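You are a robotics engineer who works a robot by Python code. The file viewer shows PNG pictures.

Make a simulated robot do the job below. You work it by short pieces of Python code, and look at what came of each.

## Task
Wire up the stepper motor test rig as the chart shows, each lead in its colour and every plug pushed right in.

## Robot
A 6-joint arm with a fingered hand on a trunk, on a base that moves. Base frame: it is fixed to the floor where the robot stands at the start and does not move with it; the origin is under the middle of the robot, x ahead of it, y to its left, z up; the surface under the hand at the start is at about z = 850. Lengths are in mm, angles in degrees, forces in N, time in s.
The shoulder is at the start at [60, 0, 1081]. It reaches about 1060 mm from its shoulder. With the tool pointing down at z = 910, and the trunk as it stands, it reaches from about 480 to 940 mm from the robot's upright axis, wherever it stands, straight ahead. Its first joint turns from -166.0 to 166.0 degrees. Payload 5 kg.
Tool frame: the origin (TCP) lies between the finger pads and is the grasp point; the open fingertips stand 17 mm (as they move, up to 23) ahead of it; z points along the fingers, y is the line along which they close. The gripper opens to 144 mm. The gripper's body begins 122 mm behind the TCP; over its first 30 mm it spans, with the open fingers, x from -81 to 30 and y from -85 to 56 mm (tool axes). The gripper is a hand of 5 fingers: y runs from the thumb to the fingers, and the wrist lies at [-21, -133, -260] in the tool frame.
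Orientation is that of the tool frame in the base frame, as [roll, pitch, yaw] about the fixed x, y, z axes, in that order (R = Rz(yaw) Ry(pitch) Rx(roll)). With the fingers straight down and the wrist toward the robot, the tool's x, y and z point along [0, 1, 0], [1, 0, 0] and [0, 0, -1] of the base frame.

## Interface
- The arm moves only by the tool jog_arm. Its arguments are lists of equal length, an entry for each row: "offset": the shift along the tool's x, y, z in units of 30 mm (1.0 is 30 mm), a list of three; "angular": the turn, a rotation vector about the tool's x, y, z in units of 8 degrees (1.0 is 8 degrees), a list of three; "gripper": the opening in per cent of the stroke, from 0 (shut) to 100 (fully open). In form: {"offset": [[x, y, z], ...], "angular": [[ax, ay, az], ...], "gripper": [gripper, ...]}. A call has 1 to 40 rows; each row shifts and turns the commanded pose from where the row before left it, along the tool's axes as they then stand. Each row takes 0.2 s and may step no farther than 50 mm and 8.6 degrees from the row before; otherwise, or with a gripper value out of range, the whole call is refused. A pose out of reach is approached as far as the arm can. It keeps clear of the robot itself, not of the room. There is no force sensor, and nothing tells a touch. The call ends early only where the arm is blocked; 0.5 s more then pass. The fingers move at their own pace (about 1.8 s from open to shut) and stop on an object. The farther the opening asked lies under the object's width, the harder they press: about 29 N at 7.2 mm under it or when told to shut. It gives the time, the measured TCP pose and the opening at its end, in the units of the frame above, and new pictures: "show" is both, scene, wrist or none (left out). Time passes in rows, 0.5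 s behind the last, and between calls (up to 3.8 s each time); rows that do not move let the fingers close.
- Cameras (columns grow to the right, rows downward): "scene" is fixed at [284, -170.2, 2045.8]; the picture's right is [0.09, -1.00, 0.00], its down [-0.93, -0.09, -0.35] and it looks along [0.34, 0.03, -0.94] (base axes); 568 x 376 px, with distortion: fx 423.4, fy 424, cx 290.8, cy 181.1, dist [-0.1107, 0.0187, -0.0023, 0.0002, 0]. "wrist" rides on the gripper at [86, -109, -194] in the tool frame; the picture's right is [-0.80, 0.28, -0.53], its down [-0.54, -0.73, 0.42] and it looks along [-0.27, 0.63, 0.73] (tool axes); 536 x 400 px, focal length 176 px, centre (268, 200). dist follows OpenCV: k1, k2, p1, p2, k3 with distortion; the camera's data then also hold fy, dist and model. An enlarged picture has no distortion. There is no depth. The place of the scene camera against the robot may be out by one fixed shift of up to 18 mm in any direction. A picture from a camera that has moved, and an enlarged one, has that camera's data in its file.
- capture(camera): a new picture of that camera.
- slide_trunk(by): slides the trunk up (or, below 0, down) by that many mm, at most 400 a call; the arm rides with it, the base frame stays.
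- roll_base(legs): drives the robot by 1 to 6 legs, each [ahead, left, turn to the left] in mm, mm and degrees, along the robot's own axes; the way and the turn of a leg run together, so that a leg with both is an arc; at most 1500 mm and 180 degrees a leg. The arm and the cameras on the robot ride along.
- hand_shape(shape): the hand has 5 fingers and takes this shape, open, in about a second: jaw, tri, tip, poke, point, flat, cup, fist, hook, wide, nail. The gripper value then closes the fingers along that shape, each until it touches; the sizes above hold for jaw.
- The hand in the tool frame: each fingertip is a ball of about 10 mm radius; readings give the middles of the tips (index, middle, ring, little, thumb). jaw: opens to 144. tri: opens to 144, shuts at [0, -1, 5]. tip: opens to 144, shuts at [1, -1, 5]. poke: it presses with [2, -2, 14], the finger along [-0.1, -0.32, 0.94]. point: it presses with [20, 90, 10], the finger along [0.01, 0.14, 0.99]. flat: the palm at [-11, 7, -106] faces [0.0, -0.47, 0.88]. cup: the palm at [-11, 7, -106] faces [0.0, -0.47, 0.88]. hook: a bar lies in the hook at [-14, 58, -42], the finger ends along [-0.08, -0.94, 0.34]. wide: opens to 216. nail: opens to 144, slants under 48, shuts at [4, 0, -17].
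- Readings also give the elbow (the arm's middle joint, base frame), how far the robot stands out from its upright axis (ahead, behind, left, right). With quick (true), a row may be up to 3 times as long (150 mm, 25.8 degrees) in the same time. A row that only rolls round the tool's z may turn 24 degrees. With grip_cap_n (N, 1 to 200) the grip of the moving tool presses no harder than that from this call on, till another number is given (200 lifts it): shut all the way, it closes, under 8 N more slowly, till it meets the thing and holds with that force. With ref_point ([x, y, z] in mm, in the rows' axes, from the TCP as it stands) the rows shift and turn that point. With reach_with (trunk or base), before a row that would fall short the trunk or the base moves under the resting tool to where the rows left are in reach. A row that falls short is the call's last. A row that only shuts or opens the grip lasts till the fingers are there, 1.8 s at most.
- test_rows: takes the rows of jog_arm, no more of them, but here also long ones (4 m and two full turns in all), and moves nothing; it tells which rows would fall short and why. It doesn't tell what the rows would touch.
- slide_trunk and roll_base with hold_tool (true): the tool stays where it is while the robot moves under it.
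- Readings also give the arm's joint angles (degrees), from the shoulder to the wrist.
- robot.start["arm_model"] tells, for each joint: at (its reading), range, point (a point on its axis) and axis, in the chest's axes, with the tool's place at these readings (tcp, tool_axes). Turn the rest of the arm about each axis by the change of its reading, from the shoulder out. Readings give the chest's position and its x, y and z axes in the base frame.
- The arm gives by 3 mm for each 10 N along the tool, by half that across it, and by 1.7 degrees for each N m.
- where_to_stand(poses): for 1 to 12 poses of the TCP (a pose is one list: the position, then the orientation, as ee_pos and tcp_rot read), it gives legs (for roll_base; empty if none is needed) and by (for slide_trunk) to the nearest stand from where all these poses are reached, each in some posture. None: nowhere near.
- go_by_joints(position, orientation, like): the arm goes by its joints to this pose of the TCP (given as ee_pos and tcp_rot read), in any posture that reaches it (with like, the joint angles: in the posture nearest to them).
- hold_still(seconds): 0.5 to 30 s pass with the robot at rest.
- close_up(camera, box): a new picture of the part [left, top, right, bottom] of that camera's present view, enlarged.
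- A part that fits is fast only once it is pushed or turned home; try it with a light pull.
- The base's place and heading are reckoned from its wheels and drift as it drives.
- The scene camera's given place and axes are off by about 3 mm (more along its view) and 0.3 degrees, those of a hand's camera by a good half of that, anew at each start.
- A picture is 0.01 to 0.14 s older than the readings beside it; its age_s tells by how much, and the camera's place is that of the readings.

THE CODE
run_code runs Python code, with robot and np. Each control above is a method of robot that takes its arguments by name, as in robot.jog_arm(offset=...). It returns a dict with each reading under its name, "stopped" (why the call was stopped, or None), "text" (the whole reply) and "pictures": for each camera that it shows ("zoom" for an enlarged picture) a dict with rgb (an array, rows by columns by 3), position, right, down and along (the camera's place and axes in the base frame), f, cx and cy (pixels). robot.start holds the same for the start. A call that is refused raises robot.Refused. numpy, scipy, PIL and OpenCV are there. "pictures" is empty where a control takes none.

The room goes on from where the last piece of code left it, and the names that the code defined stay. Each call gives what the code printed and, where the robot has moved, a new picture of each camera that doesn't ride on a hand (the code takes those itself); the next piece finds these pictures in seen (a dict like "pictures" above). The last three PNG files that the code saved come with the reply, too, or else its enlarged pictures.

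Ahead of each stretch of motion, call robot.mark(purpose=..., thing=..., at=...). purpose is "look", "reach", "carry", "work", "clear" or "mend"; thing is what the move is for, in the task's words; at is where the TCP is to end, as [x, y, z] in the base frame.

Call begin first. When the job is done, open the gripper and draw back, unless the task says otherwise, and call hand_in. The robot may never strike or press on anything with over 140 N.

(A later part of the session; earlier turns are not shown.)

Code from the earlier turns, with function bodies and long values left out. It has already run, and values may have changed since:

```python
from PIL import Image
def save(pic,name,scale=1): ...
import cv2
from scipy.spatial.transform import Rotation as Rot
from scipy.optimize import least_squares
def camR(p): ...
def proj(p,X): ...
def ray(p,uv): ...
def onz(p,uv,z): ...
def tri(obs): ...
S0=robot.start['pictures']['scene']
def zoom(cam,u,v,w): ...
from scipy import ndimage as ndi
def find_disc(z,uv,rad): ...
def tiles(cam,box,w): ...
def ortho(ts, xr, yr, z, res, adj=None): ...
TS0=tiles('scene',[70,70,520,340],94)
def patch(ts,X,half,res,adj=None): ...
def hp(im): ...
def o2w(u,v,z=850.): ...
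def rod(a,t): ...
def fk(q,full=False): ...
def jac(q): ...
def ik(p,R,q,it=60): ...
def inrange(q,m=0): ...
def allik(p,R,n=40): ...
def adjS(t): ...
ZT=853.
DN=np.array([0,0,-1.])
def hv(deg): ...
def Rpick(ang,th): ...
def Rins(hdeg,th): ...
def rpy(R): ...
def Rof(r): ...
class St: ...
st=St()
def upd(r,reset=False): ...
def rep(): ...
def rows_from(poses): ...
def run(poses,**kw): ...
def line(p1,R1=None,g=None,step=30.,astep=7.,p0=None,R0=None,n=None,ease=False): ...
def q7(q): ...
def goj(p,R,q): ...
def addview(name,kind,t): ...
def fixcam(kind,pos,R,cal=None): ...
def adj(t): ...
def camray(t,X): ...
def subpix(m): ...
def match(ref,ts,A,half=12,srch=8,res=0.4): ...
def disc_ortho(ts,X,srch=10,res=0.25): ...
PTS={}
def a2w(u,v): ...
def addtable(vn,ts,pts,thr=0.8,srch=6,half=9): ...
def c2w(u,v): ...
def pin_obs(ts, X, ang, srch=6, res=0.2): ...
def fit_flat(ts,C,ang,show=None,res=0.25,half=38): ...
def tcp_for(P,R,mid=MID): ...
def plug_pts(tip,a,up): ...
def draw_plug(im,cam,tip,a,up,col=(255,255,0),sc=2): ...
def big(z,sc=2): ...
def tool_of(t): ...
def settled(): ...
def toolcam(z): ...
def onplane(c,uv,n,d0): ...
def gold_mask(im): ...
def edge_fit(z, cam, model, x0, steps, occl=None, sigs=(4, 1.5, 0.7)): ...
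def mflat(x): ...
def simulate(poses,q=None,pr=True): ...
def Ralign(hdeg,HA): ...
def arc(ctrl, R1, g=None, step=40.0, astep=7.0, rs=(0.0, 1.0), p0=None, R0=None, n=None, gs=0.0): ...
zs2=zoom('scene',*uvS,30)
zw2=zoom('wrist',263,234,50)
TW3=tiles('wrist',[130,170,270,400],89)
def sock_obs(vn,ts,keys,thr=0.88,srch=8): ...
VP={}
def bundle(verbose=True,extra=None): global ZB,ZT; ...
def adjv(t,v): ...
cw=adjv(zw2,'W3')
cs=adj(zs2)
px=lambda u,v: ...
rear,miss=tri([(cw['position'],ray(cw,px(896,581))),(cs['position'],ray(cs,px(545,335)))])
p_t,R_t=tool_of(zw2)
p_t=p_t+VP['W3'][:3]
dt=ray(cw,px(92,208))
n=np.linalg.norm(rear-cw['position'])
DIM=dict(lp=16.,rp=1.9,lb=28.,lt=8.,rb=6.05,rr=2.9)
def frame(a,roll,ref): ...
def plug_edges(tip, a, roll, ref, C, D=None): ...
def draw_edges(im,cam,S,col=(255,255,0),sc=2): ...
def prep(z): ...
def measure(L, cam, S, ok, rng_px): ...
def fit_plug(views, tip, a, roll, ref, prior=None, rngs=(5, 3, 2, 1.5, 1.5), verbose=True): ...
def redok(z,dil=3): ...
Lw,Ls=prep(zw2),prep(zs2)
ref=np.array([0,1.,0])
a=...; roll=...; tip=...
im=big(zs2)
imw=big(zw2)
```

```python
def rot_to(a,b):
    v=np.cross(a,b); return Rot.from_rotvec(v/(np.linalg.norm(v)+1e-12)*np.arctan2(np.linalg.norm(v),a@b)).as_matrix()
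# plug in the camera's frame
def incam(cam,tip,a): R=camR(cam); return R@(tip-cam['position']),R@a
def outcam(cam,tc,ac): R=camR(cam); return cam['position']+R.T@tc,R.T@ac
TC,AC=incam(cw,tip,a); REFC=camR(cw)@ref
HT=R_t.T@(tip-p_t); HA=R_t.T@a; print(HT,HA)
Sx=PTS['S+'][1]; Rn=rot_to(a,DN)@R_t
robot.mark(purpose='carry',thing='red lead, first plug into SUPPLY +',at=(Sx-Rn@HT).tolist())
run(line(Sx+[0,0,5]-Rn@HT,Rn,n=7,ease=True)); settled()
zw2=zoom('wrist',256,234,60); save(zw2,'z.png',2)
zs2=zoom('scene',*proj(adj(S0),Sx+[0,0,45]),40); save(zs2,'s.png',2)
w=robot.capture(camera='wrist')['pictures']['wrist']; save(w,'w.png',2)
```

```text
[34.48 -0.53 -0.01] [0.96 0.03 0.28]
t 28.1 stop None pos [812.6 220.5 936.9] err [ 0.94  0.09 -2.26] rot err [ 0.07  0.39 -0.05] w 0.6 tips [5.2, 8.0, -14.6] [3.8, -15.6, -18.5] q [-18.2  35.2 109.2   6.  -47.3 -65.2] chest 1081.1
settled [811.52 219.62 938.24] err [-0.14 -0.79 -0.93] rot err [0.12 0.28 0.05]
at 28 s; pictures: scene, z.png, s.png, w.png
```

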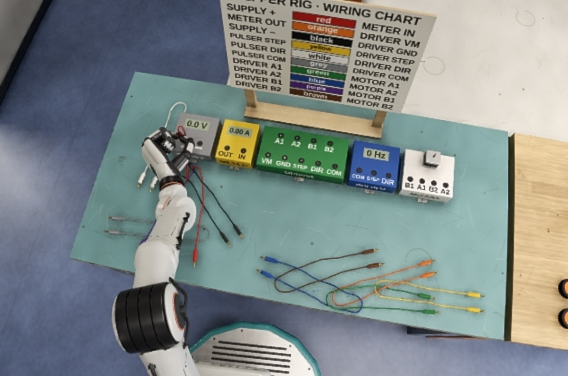

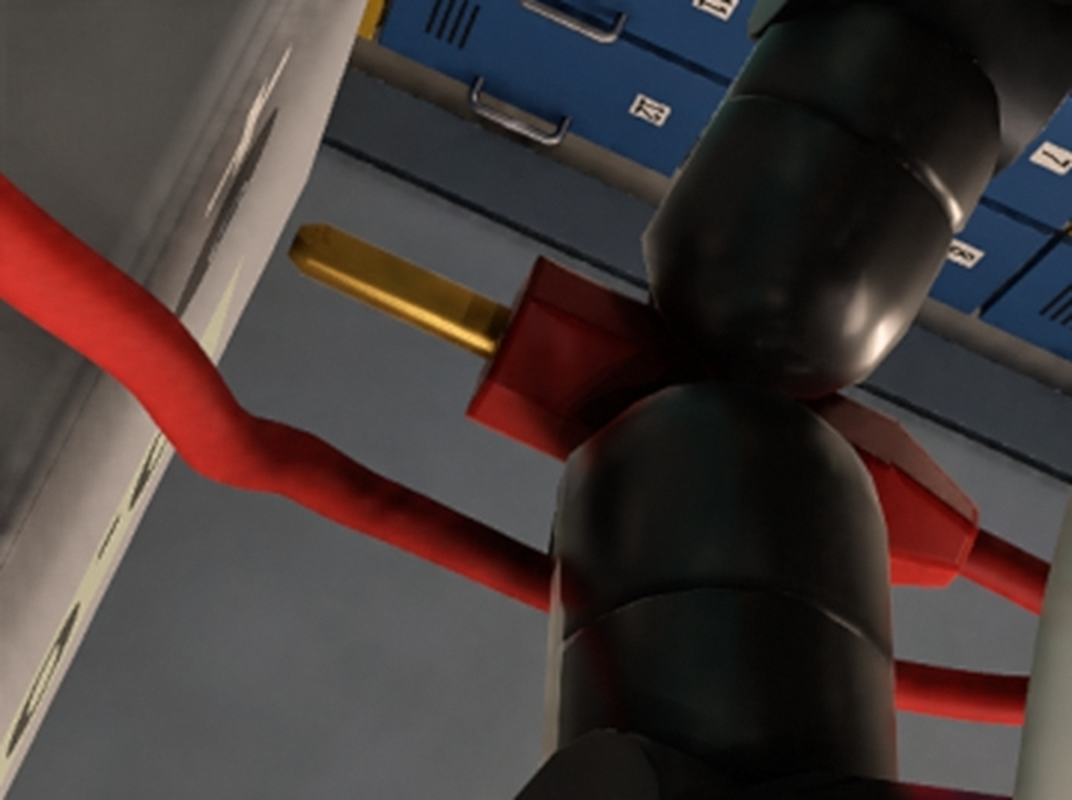

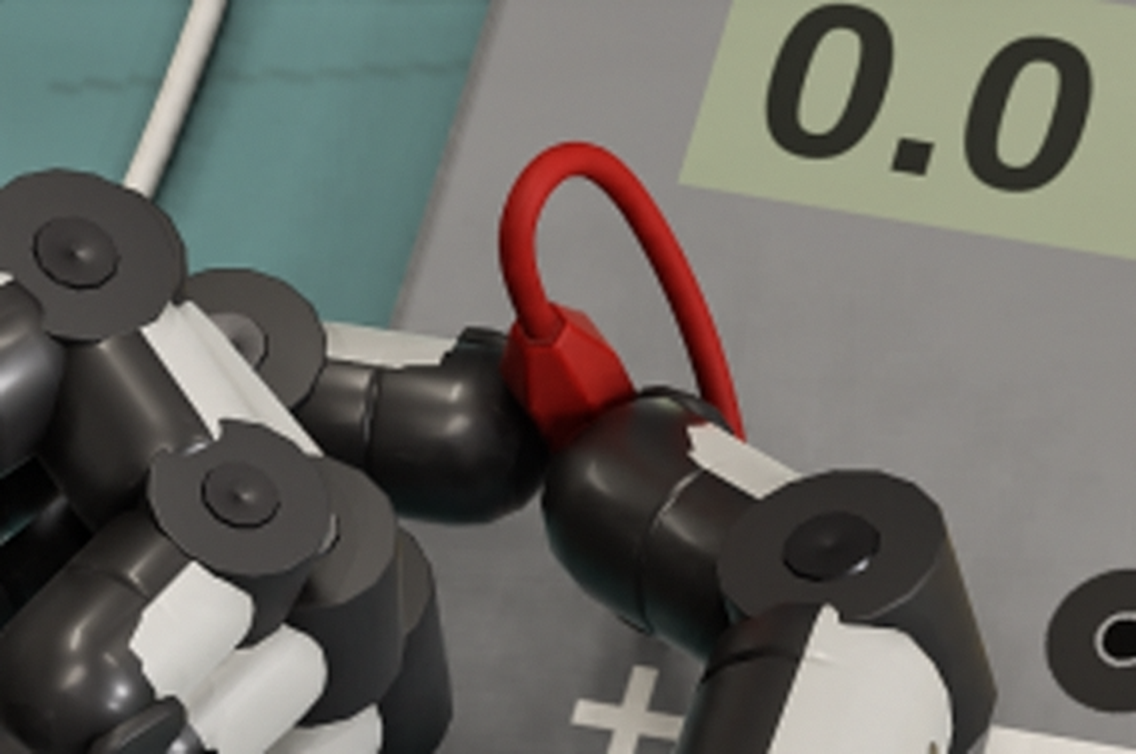

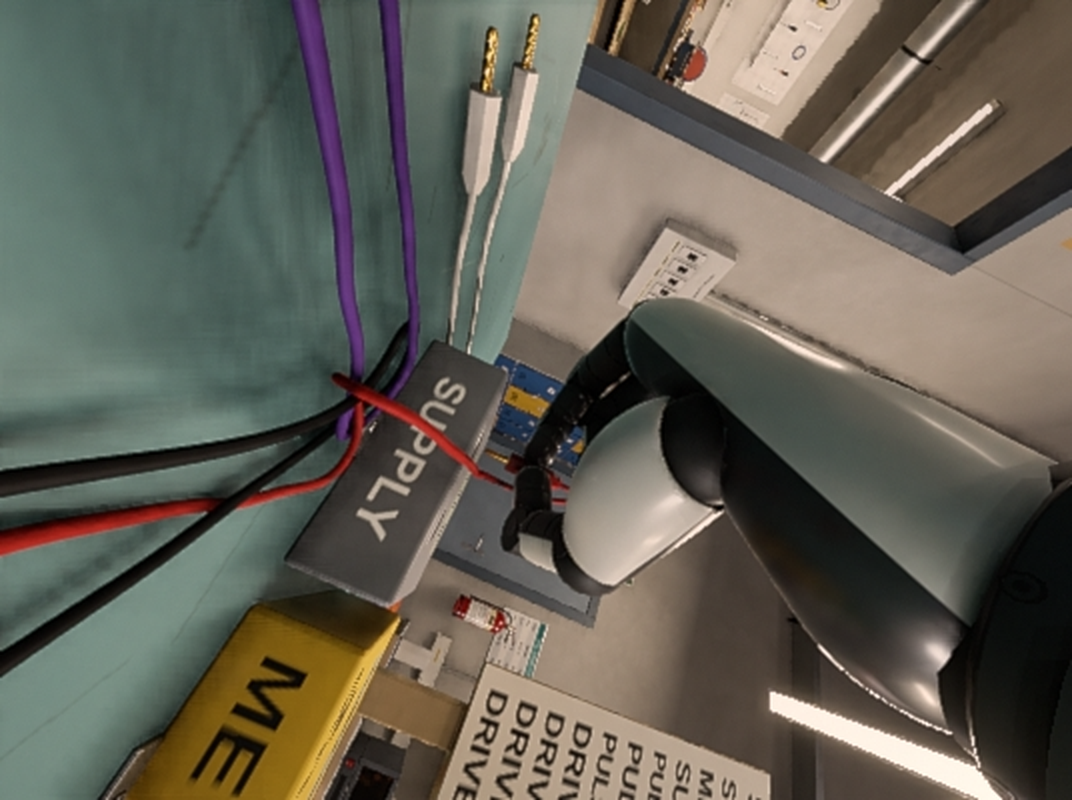

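```python
def register(cam,uv,X):
    d=ray(cam,uv); v=X-cam['position']; sh=v-d*(v@d); c=dict(cam); c['position']=cam['position']+sh; print('shift',sh); return c
cw=register(adj(zw2),px(226.5,215),Sx); cs=adj(zs2)
tip,a=outcam(cw,TC,AC); ref=camR(cw).T@REFC; print('pred',tip-Sx,a)
ymax=proj(cs,tip-a*36)[1]
tip,a,roll=fit_plug([(prep(zw2),cw,redok(zw2),1),(prep(zs2),cs,lambda P,k,f=redok(zs2): k!='p' and P[1]<ymax and f(P,k),0.7)],tip,a,roll,ref)
print(tip-Sx, incam(cw,tip,a),TC,AC)
im=big(zs2); imw=big(zw2); draw_edges(im,cs,plug_edges(tip,a,roll,ref,cs['position'])); draw_edges(imw,cw,plug_edges(tip,a,roll,ref,cw['position']))
Image.fromarray(im).save('s.png'); Image.fromarray(imw).save('z.png')
```

```text
shift [-0.14  0.85  0.9 ]
pred [-0.47  0.26  4.96] [-0.01  0.   -1.  ]
n [72, 6] rms 0.67 sd [0.28 0.07 0.03 0.34 0.09 0.29] tip [802.01 221.88 906.1 ] a [0.003, 0.002, -1.0] roll -13.4
[-0.07  0.4   5.05] (array([-32.02,  31.35, 220.23]), array([-0.91, -0.42, -0.03])) [-32.07  31.28 219.8 ] [-0.9  -0.43 -0.04]
at 28 s; pictures: s.png, z.png
```

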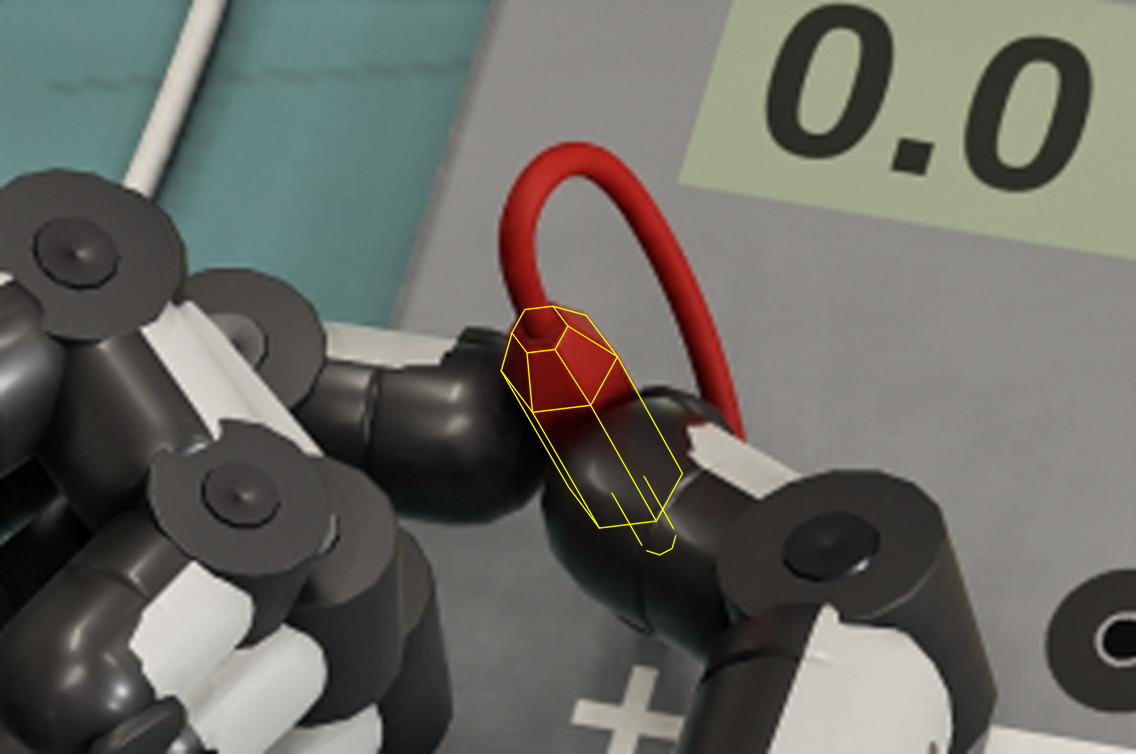

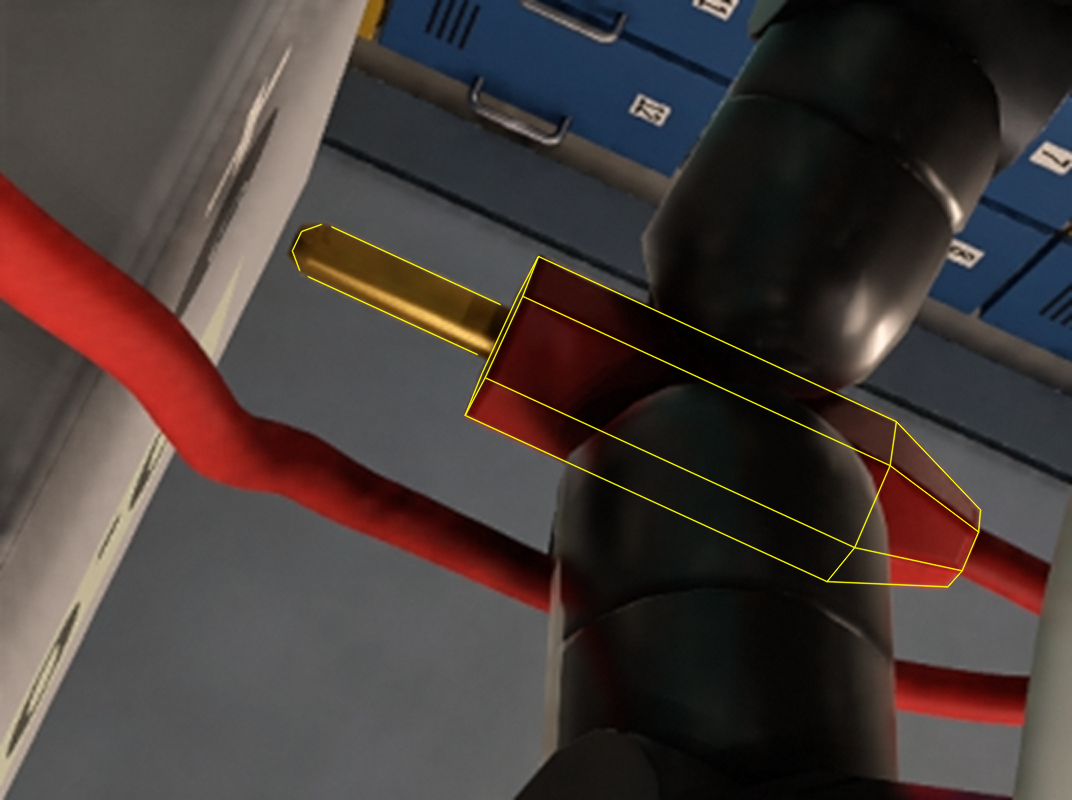

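```python
robot.mark(purpose='work',thing='red plug into SUPPLY +',at=(st.cp+[0,0,-22]).tolist())
run(line(st.cp+[0,-0.4,-13],n=6)); settled()
zw2=zoom('wrist',256,234,60); im=big(zw2); c=adj(zw2); t_,a_=outcam(c,TC,AC); draw_edges(im,c,plug_edges(t_,a_,roll,camR(c).T@REFC,c['position'])); Image.fromarray(im).save('z.png'); print(t_-Sx)
zs2=zoom('scene',*proj(adj(S0),Sx+[0,0,45]),40); save(zs2,'s.png',2)
```

```text
t 29.7 stop None pos [811.1 221.7 924.5] err [-0.56  1.69 -1.66] rot err [ 0.16  0.38 -0.16] w 0.0 tips [5.9, 8.3, -14.7] [3.3, -15.2, -17.2] q [-18.3  36.9 109.    6.7 -49.  -65. ] chest 1081.1
settled [812.57 222.22 926.72] err [0.91 2.21 0.56] rot err [0.1  0.25 0.09]
[ 0.22  1.82 -7.63]
at 30 s; pictures: scene, z.png, s.png
```

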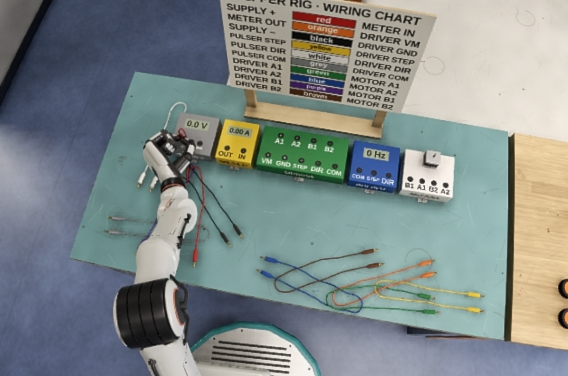

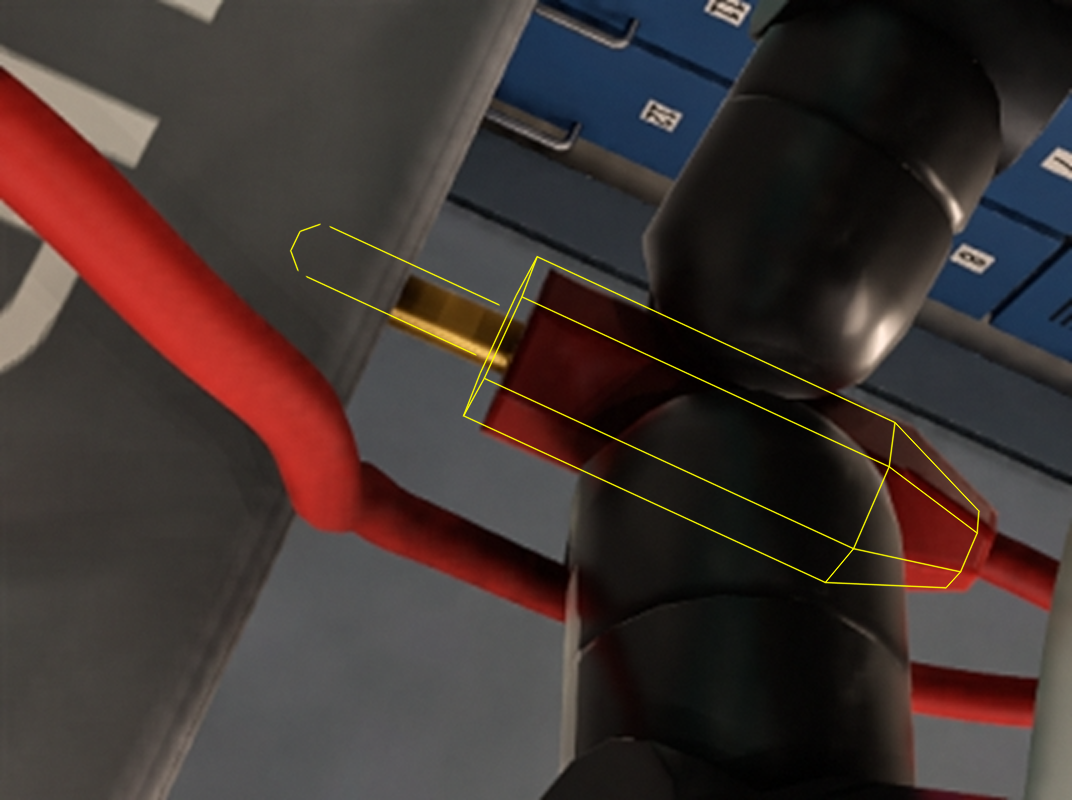

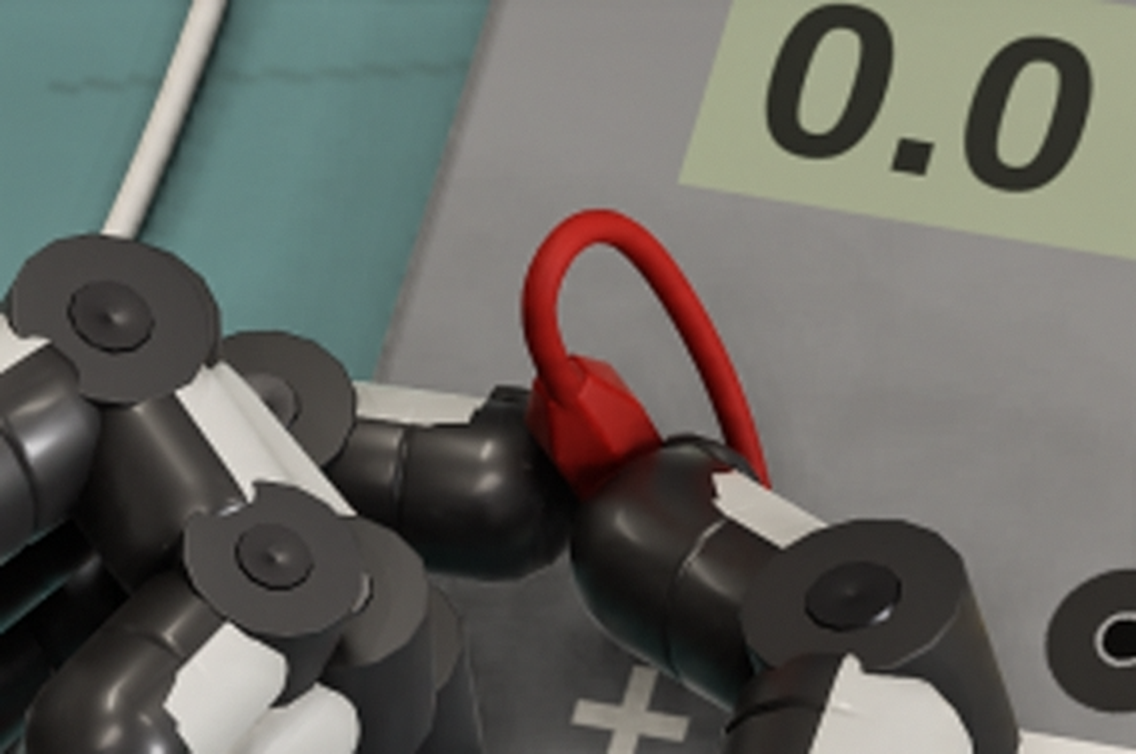

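```python
run(line(st.cp+[0,0,-11],n=6),grip_cap_n=25); settled()
zw2=zoom('wrist',256,234,60); im=big(zw2); c=adj(zw2); t_,a_=outcam(c,TC,AC); draw_edges(im,c,plug_edges(t_,a_,roll,camR(c).T@REFC,c['position'])); Image.fromarray(im).save('z.png'); print(t_-Sx)
zs2=zoom('scene',*proj(adj(S0),Sx+[0,0,45]),40); cs=adj(zs2); im=big(zs2); draw_edges(im,cs,plug_edges(Sx+[0,0,-16],DN,roll,ref,cs['position'])); Image.fromarray(im).save('s.png')
```

```text
t 31.4 stop None pos [811.4 221.4 915.9] err [-0.26  1.39  0.74] rot err [ 0.16  0.38 -0.16] w 0.0 tips [5.0, 9.0, -15.3] [2.0, -13.1, -16.7] q [-18.2  38.1 108.5   6.9 -49.9 -64.7] chest 1081.1
settled [812.83 221.35 916.52] err [1.18 1.34 1.36] rot err [0.16 0.34 0.06]
[  0.94   1.17 -17.64]
at 31 s; pictures: scene, z.png, s.png
```

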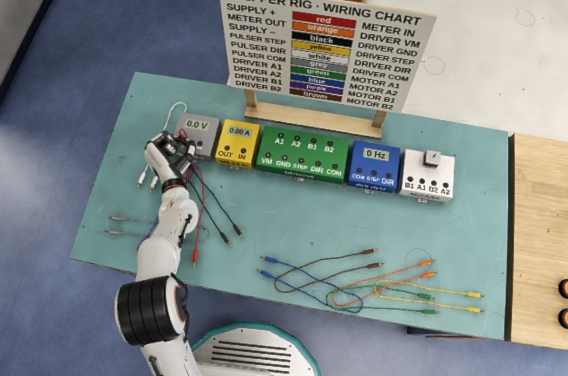

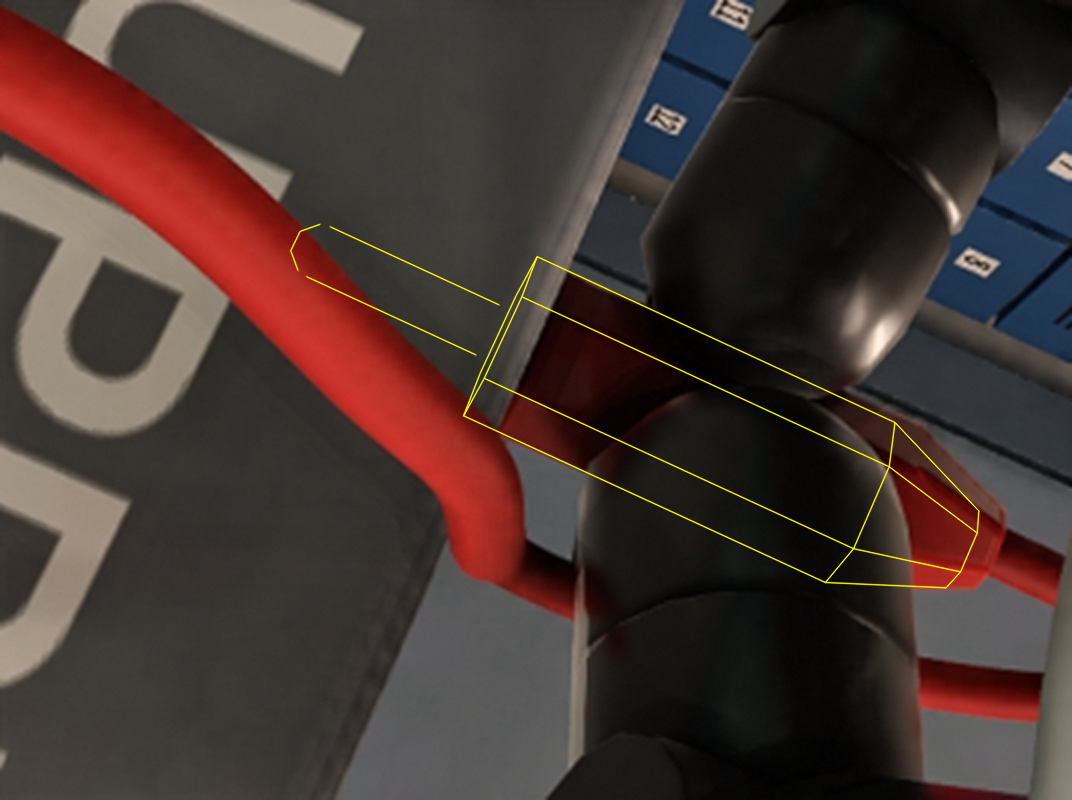

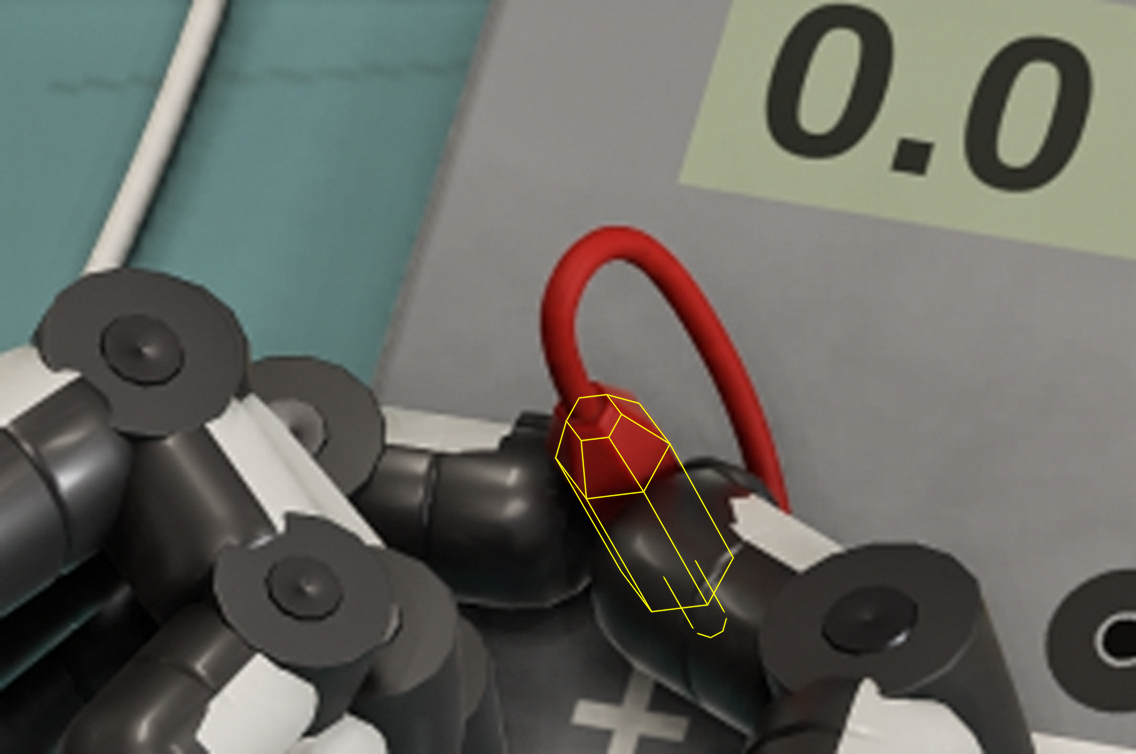

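```python
run(line(st.cp+[-0.8,-0.3,-3.5],n=3)); settled()
def seat_view(Sx,name=''):
    global zw2,zs2
    zw2=zoom('wrist',256,234,60); im=big(zw2); c=adj(zw2); draw_edges(im,c,plug_edges(Sx+[0,0,-16],DN,roll,ref,c['position'])); Image.fromarray(im).save('z.png')
    zs2=zoom('scene',*proj(adj(S0),Sx+[0,0,45]),40); cs=adj(zs2); im=big(zs2); draw_edges(im,cs,plug_edges(Sx+[0,0,-16],DN,roll,ref,cs['position'])); Image.fromarray(im).save('s.png')
seat_view(Sx)
```

```text
t 32.2 stop None pos [811.6 222.3 915.5] err [0.74 2.59 3.84] rot err [ 0.13  0.08 -0.07] w 0.0 tips [5.0, 9.0, -15.3] [2.0, -13.1, -16.7] q [-18.2  38.3 108.6   7.  -50.4 -64.6] chest 1081.1
settled [812.08 222.41 915.31] err [1.22 2.7  3.65] rot err [0.29 0.15 0.14]
at 32 s; pictures: scene, z.png, s.png
```

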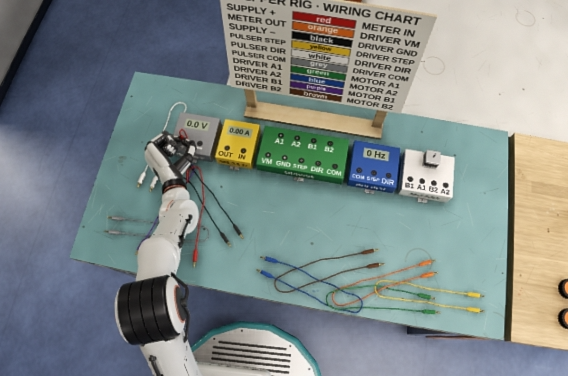

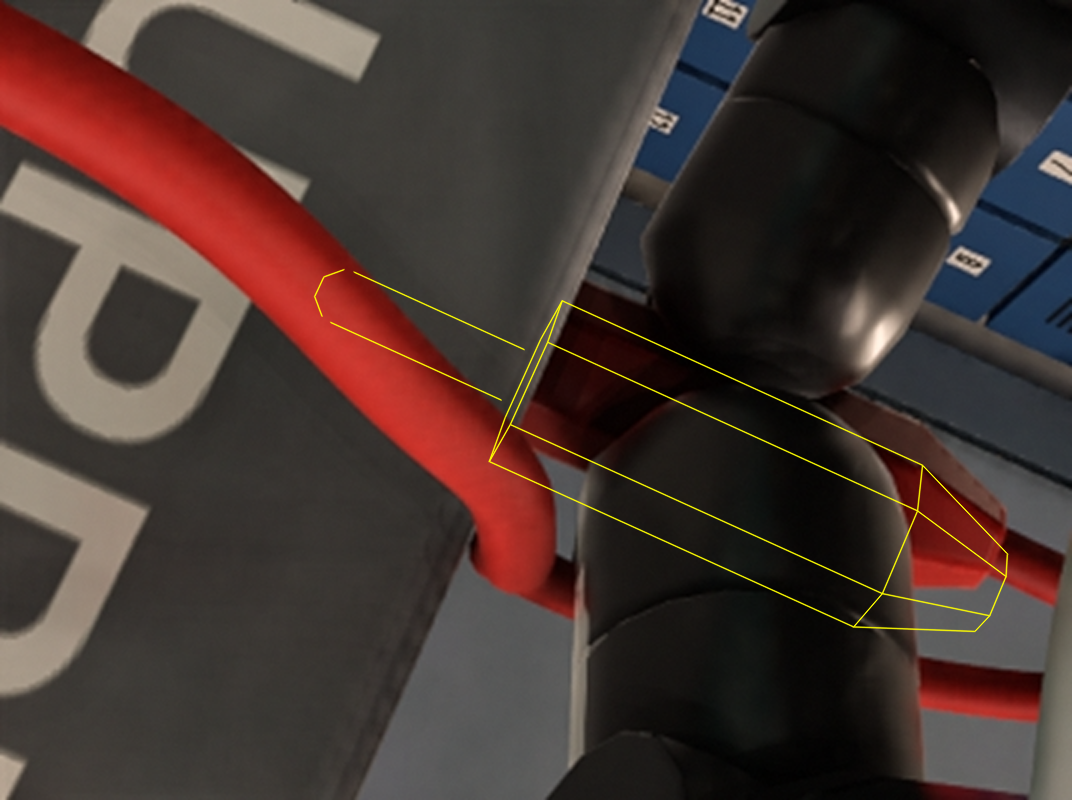

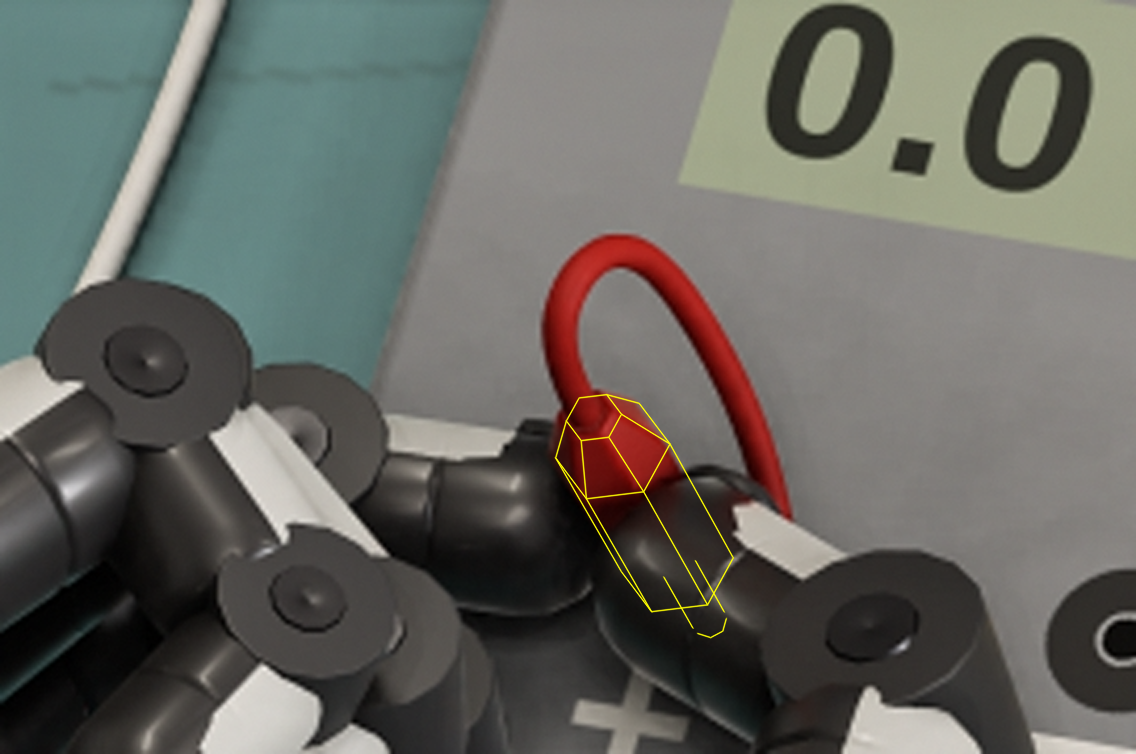

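```python
run(line(st.cp+[0.8,0.5,7],n=4),grip_cap_n=4); settled()
seat_view(Sx)
```

```text
t 33.5 stop None pos [810.8 221.8 915.7] err [-0.86  1.59 -2.96] rot err [ 0.14  0.48 -0.06] w 0.0 tips [4.6, 9.2, -13.9] [2.7, -15.2, -17.4] q [-18.3  37.9 108.8   7.  -49.8 -64.8] chest 1081.0
settled [811.04 219.91 915.1 ] err [-0.62 -0.3  -3.56] rot err [ 0.11  0.41 -0.03]
at 33 s; pictures: scene, z.png, s.png
```

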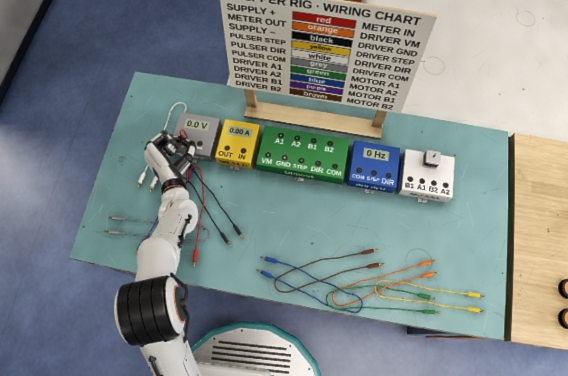

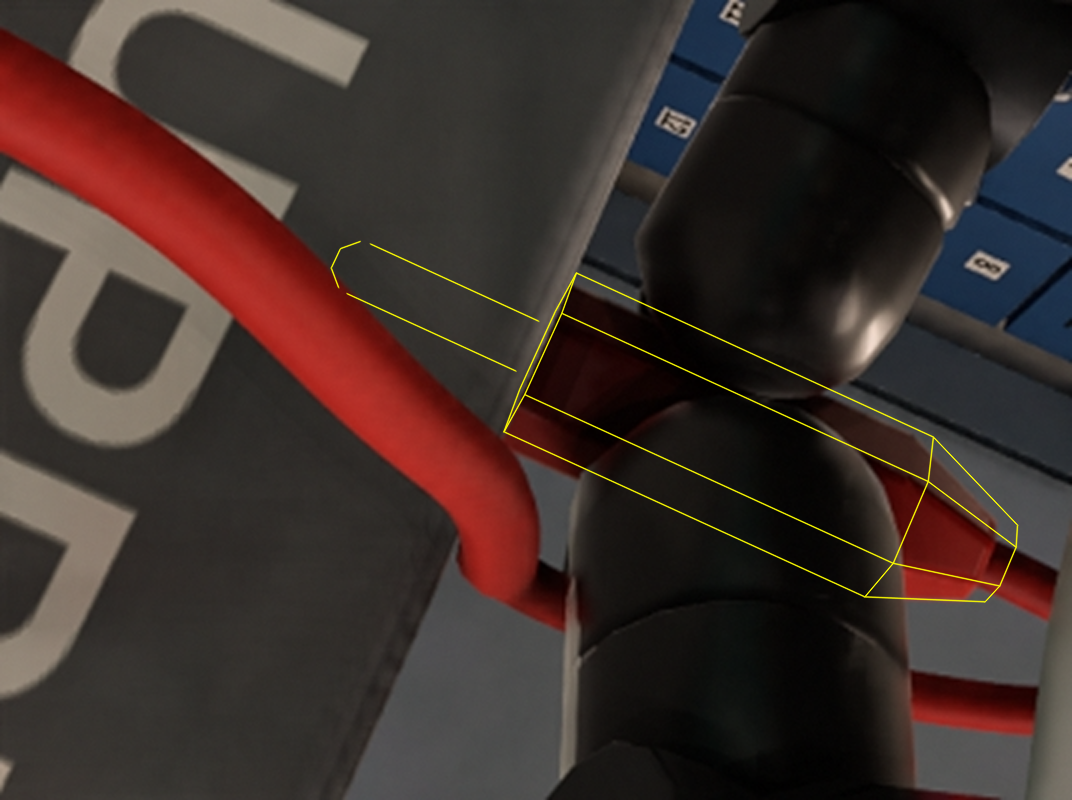

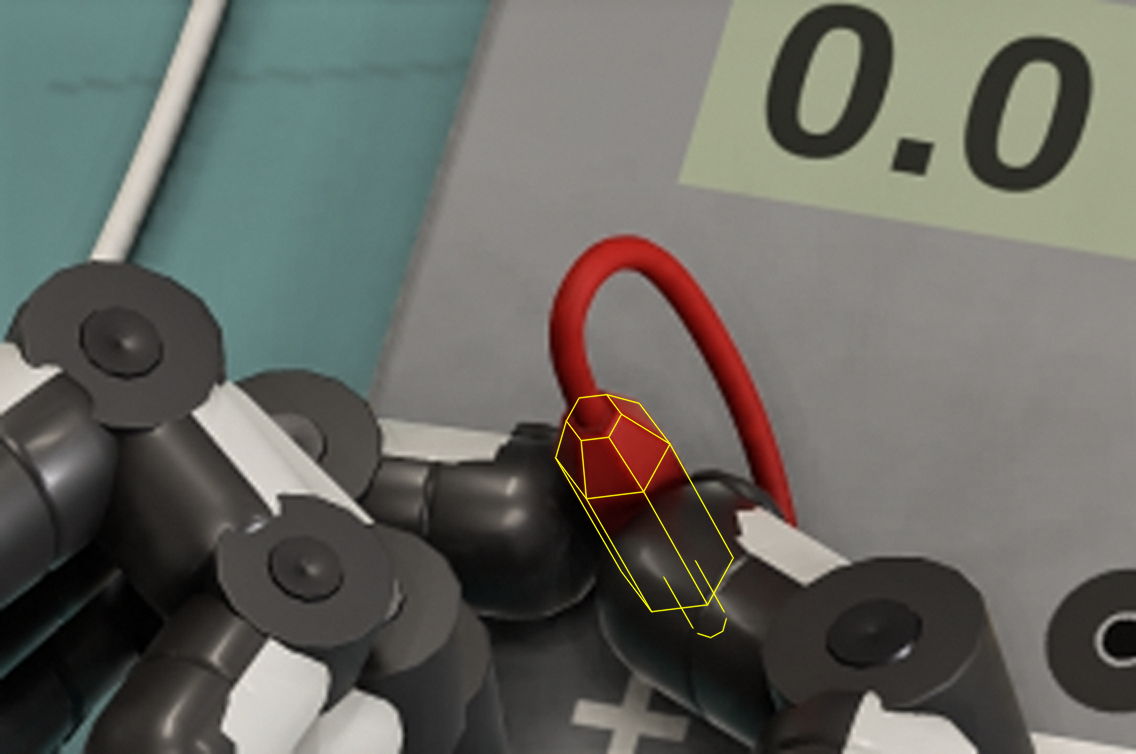

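```python
h=hv(-15)
robot.mark(purpose='clear',thing='red plug in SUPPLY +',at=(st.cp-h*130+[0,0,75]).tolist())
p0=st.cp+[0,0,-2]
ps=[(p0,st.cR,15.),(p0,st.cR,15.)]
R1=Rins(-12,50)
ps+=arc([p0-h*35+[0,0,12],p0-h*70+[0,0,50],p0-h*130+[0,0,75]],R1,g=15.,p0=p0,rs=(0.25,1),step=30)
o=simulate(ps)
run(ps); settled()
w=robot.capture(camera='wrist')['pictures']['wrist']; save(w,'w.png',2)
c=adj(w); uv=proj(c,Sx+[0,0,15]); print(uv)
z=zoom('wrist',*uv,60); save(z,'z.png',2)
```

```text
[812. 220. 917.] [-18.  38. 109.   7. -51. -65.] True 0.7 67 891
[812. 220. 917.] [-18.  38. 109.   7. -51. -65.] True 0.0 67 891
[804. 222. 920.] [-19.  37. 110.   8. -51. -65.] True 1.5 68 894
[788. 226. 928.] [-20.  35. 113.   9. -51. -66.] True 2.8 67 902
[769. 232. 941.] [-21.  30. 116.   8. -47. -65.] True 4.3 62 924
[754. 236. 952.] [-21.  26. 117.   3. -38. -62.] True 8.9 51 955
[742. 239. 960.] [-20.  22. 117.  -6. -30. -55.] True 8.6 40 968
[730. 242. 968.] [-20.  20. 116. -20. -22. -43.] True 13.7 29 978
[718. 245. 976.] [-19.  17. 115. -43. -17. -20.] True 23.2 21 988
[704. 249. 983.] [-19.  16. 113. -73. -15.  12.] True 32.0 18 998
[693. 252. 989.] [-19.  14. 113. -91. -16.  33.] True 20.6 20 1005
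[686. 254. 992.] [-19.  14. 113. -97. -17.  40.] True 7.1 22 1008
t 36.7 stop None pos [687.  254.3 989.8] err [ 0.91  0.44 -1.86] rot err [-0.01  0.31 -0.06] w 22.0 tips [2.9, 20.9, -16.0] [3.0, -21.4, -17.8] q [-19.   13.6 112.6 -97.2 -17.2  40.4] chest 1081.1
settled [686.56 254.14 990.87] err [ 0.48  0.28 -0.79] rot err [ 0.04  0.14 -0.04]
[245.24 271.29]
at 37 s; pictures: scene, w.png, z.png
```

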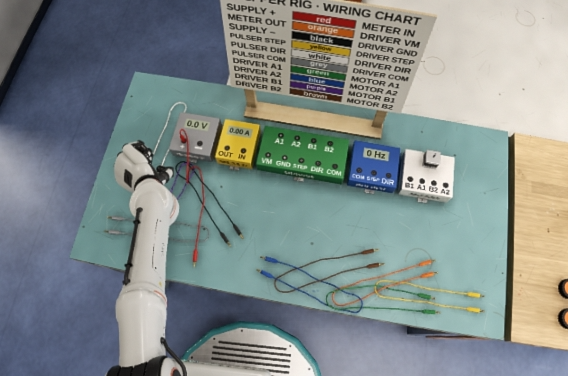

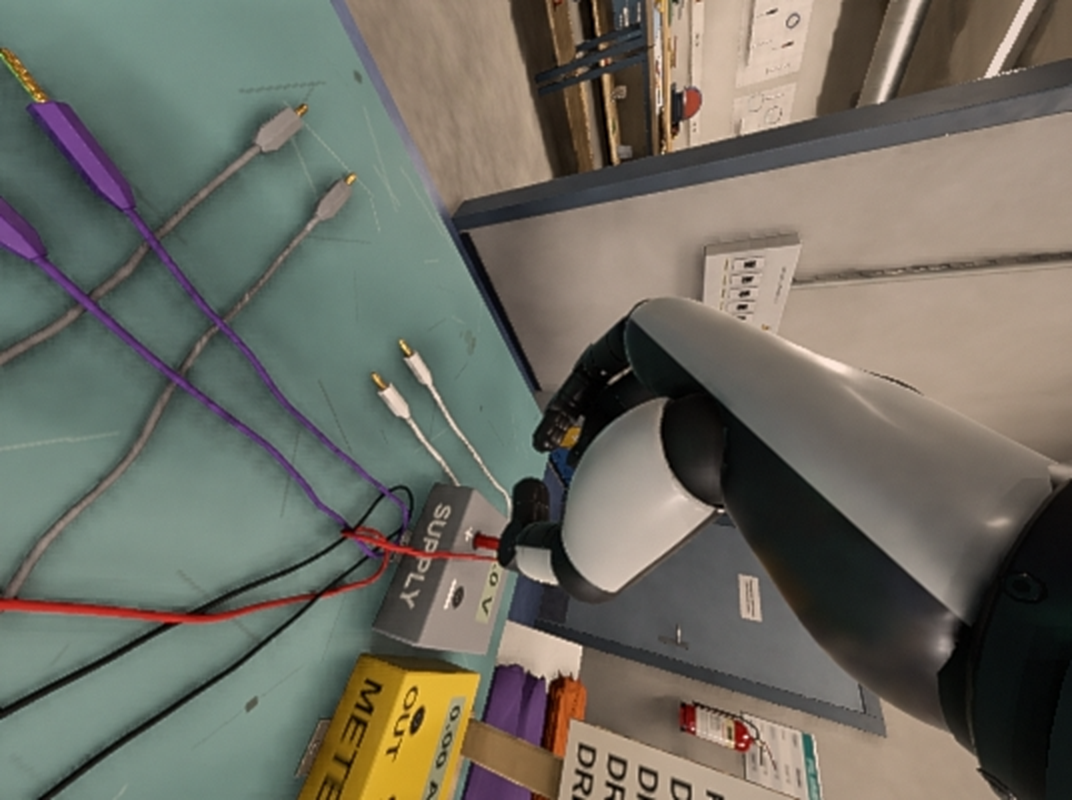

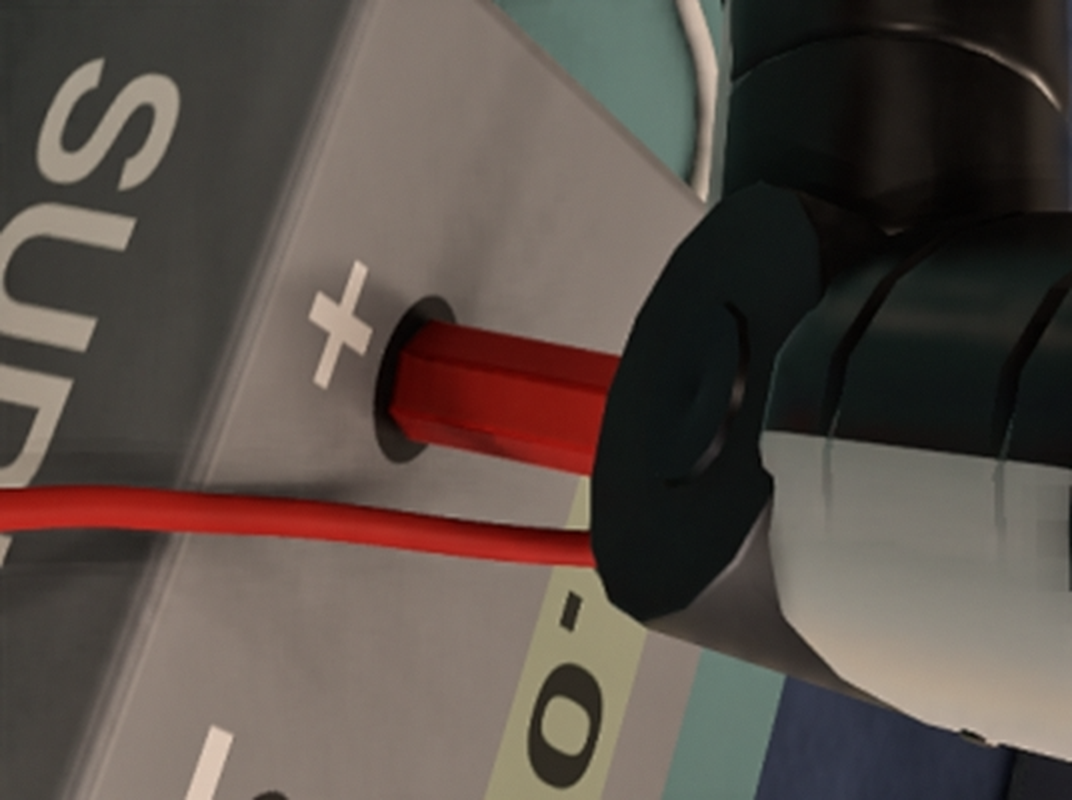

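```python
TW4=tiles('wrist',[60,170,280,400],89)
sock_obs('W4',TW4,['S-','MOUT','MIN'],thr=0.85,srch=10)
addtable('W4',TW4,[(TS0,PTS['t1'][1]),(TS0,PTS['t7'][1])])
bundle()
def scene_at(X,w=60):
    return zoom('scene',*proj(adj(S0),X),w)
def flat_plug(C,ang,name='a.png',z=None):
    z=z or scene_at([C[0],C[1],ZT+5],60); x=fit_flat([z],C,ang)
    a=hv(x[2]); tip=np.array([x[0],x[1],ZT+5.3])+34*a; cam=adj(z); L=prep(z); best=None
    pr=lambda t,a:np.array([(t[2]-ZT-5.3)/0.1,a[2]/0.003])
    for r0 in (0,20,40):
        t2,a2,r2=fit_plug([(L,cam,lambda P,k:True,1)],tip,a,r0,-DN,prior=pr,rngs=(3,2,1.5),verbose=False)
        sc=sum(m[3]*np.exp(-((proj(cam,m[0])-m[1])@m[2])**2) for m in measure(L,cam,plug_edges(t2,a2,r2,-DN,cam['position']),lambda P,k:True,1.5))
        if best is None or sc>best[0]: best=(sc,t2,a2,r2)
    _,tip,a,r2=best
    im=big(z,4); draw_edges(im,cam,plug_edges(tip,a,r2,-DN,cam['position']),sc=4); u,v=proj(cam,tip-26*a)*4
    u0,v0=int(max(u-500,0)),int(max(v-400,0)); Image.fromarray(im[v0:v0+800,u0:u0+1000]).save(name)
    ang=np.degrees(np.arctan2(a[1],a[0])); print('tip',tip,'ang',round(ang,1),'roll',round(r2%60,1))
    return tip,ang,r2
ftip,fang,froll=flat_plug((474,140),-178)
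robot.mark(purpose='reach',thing='red lead, second plug',at=(ftip-34*hv(fang)+[0,0,10]).tolist())
r=robot.hand_shape(shape='tip'); upd(r); rep(); st.g=100.; print(r['fingertips'])
```

```text
S- 0.97 [ 0.08 -0.3   0.  ]
MOUT 0.98 [ 0.48 -0.26  0.  ]
MIN 0.36 [ 0.68 -0.19  0.  ]
t1 1.0 [ 0.42 -0.41  0.  ]
t7 0.81 [-6.    3.94  0.  ]
{'sp': array([ 7.82, 14.06,  2.86]), 'sr': array([0.19, 0.4 , 0.25]), 'wp': array([-0.29,  0.46,  4.16]), 'wr': array([ 0.05, -0.05, -0.03])} 850.9309599329736 901.1074743433057 
sd [2.96 2.27 2.17 0.11 0.15 0.1  0.7  0.81 0.66 0.08 0.09 0.08 0.85 0.81] 
res rms 0.5710207735677578 [('W4', 't7', np.float64(5.17)), ('W4', 't1', np.float64(0.85)), ('W4', 'S-', np.float64(0.52)), ('S', 't1', np.float64(0.3)), ('W0', 't2', np.float64(0.28))] 
 [[ 0.12  0.05  0.75  0.06  0.06 -0.07]
 [-0.25  0.12 -0.47  0.03 -0.03 -0.05]
 [-0.31  0.28  0.11 -0.04  0.03 -0.07]
 [-0.75 -0.53  0.28  0.    0.01  0.03]
 [ 1.64  0.   -0.69 -0.17 -0.02  0.19]]
tip [437.46 137.82 856.23] ang -177.5 roll 57.9
t 37.6 stop None pos [686.9 254.3 989.6] err [ 0.81  0.44 -2.06] rot err [-0.01  0.31 -0.06] w 136.5 tips [0.3, 80.7, 3.9] [0.7, -79.9, 3.4] q [-19.   13.6 112.6 -97.1 -17.3  40.4] chest 1081.1
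[[0.3, 80.7, 3.9], [-12.0, -6.1, -66.9], [-34.8, -9.7, -79.5], [-52.2, -11.9, -87.7], [0.7, -79.9, 3.4]]
at 38 s; pictures: scene, a.png
```

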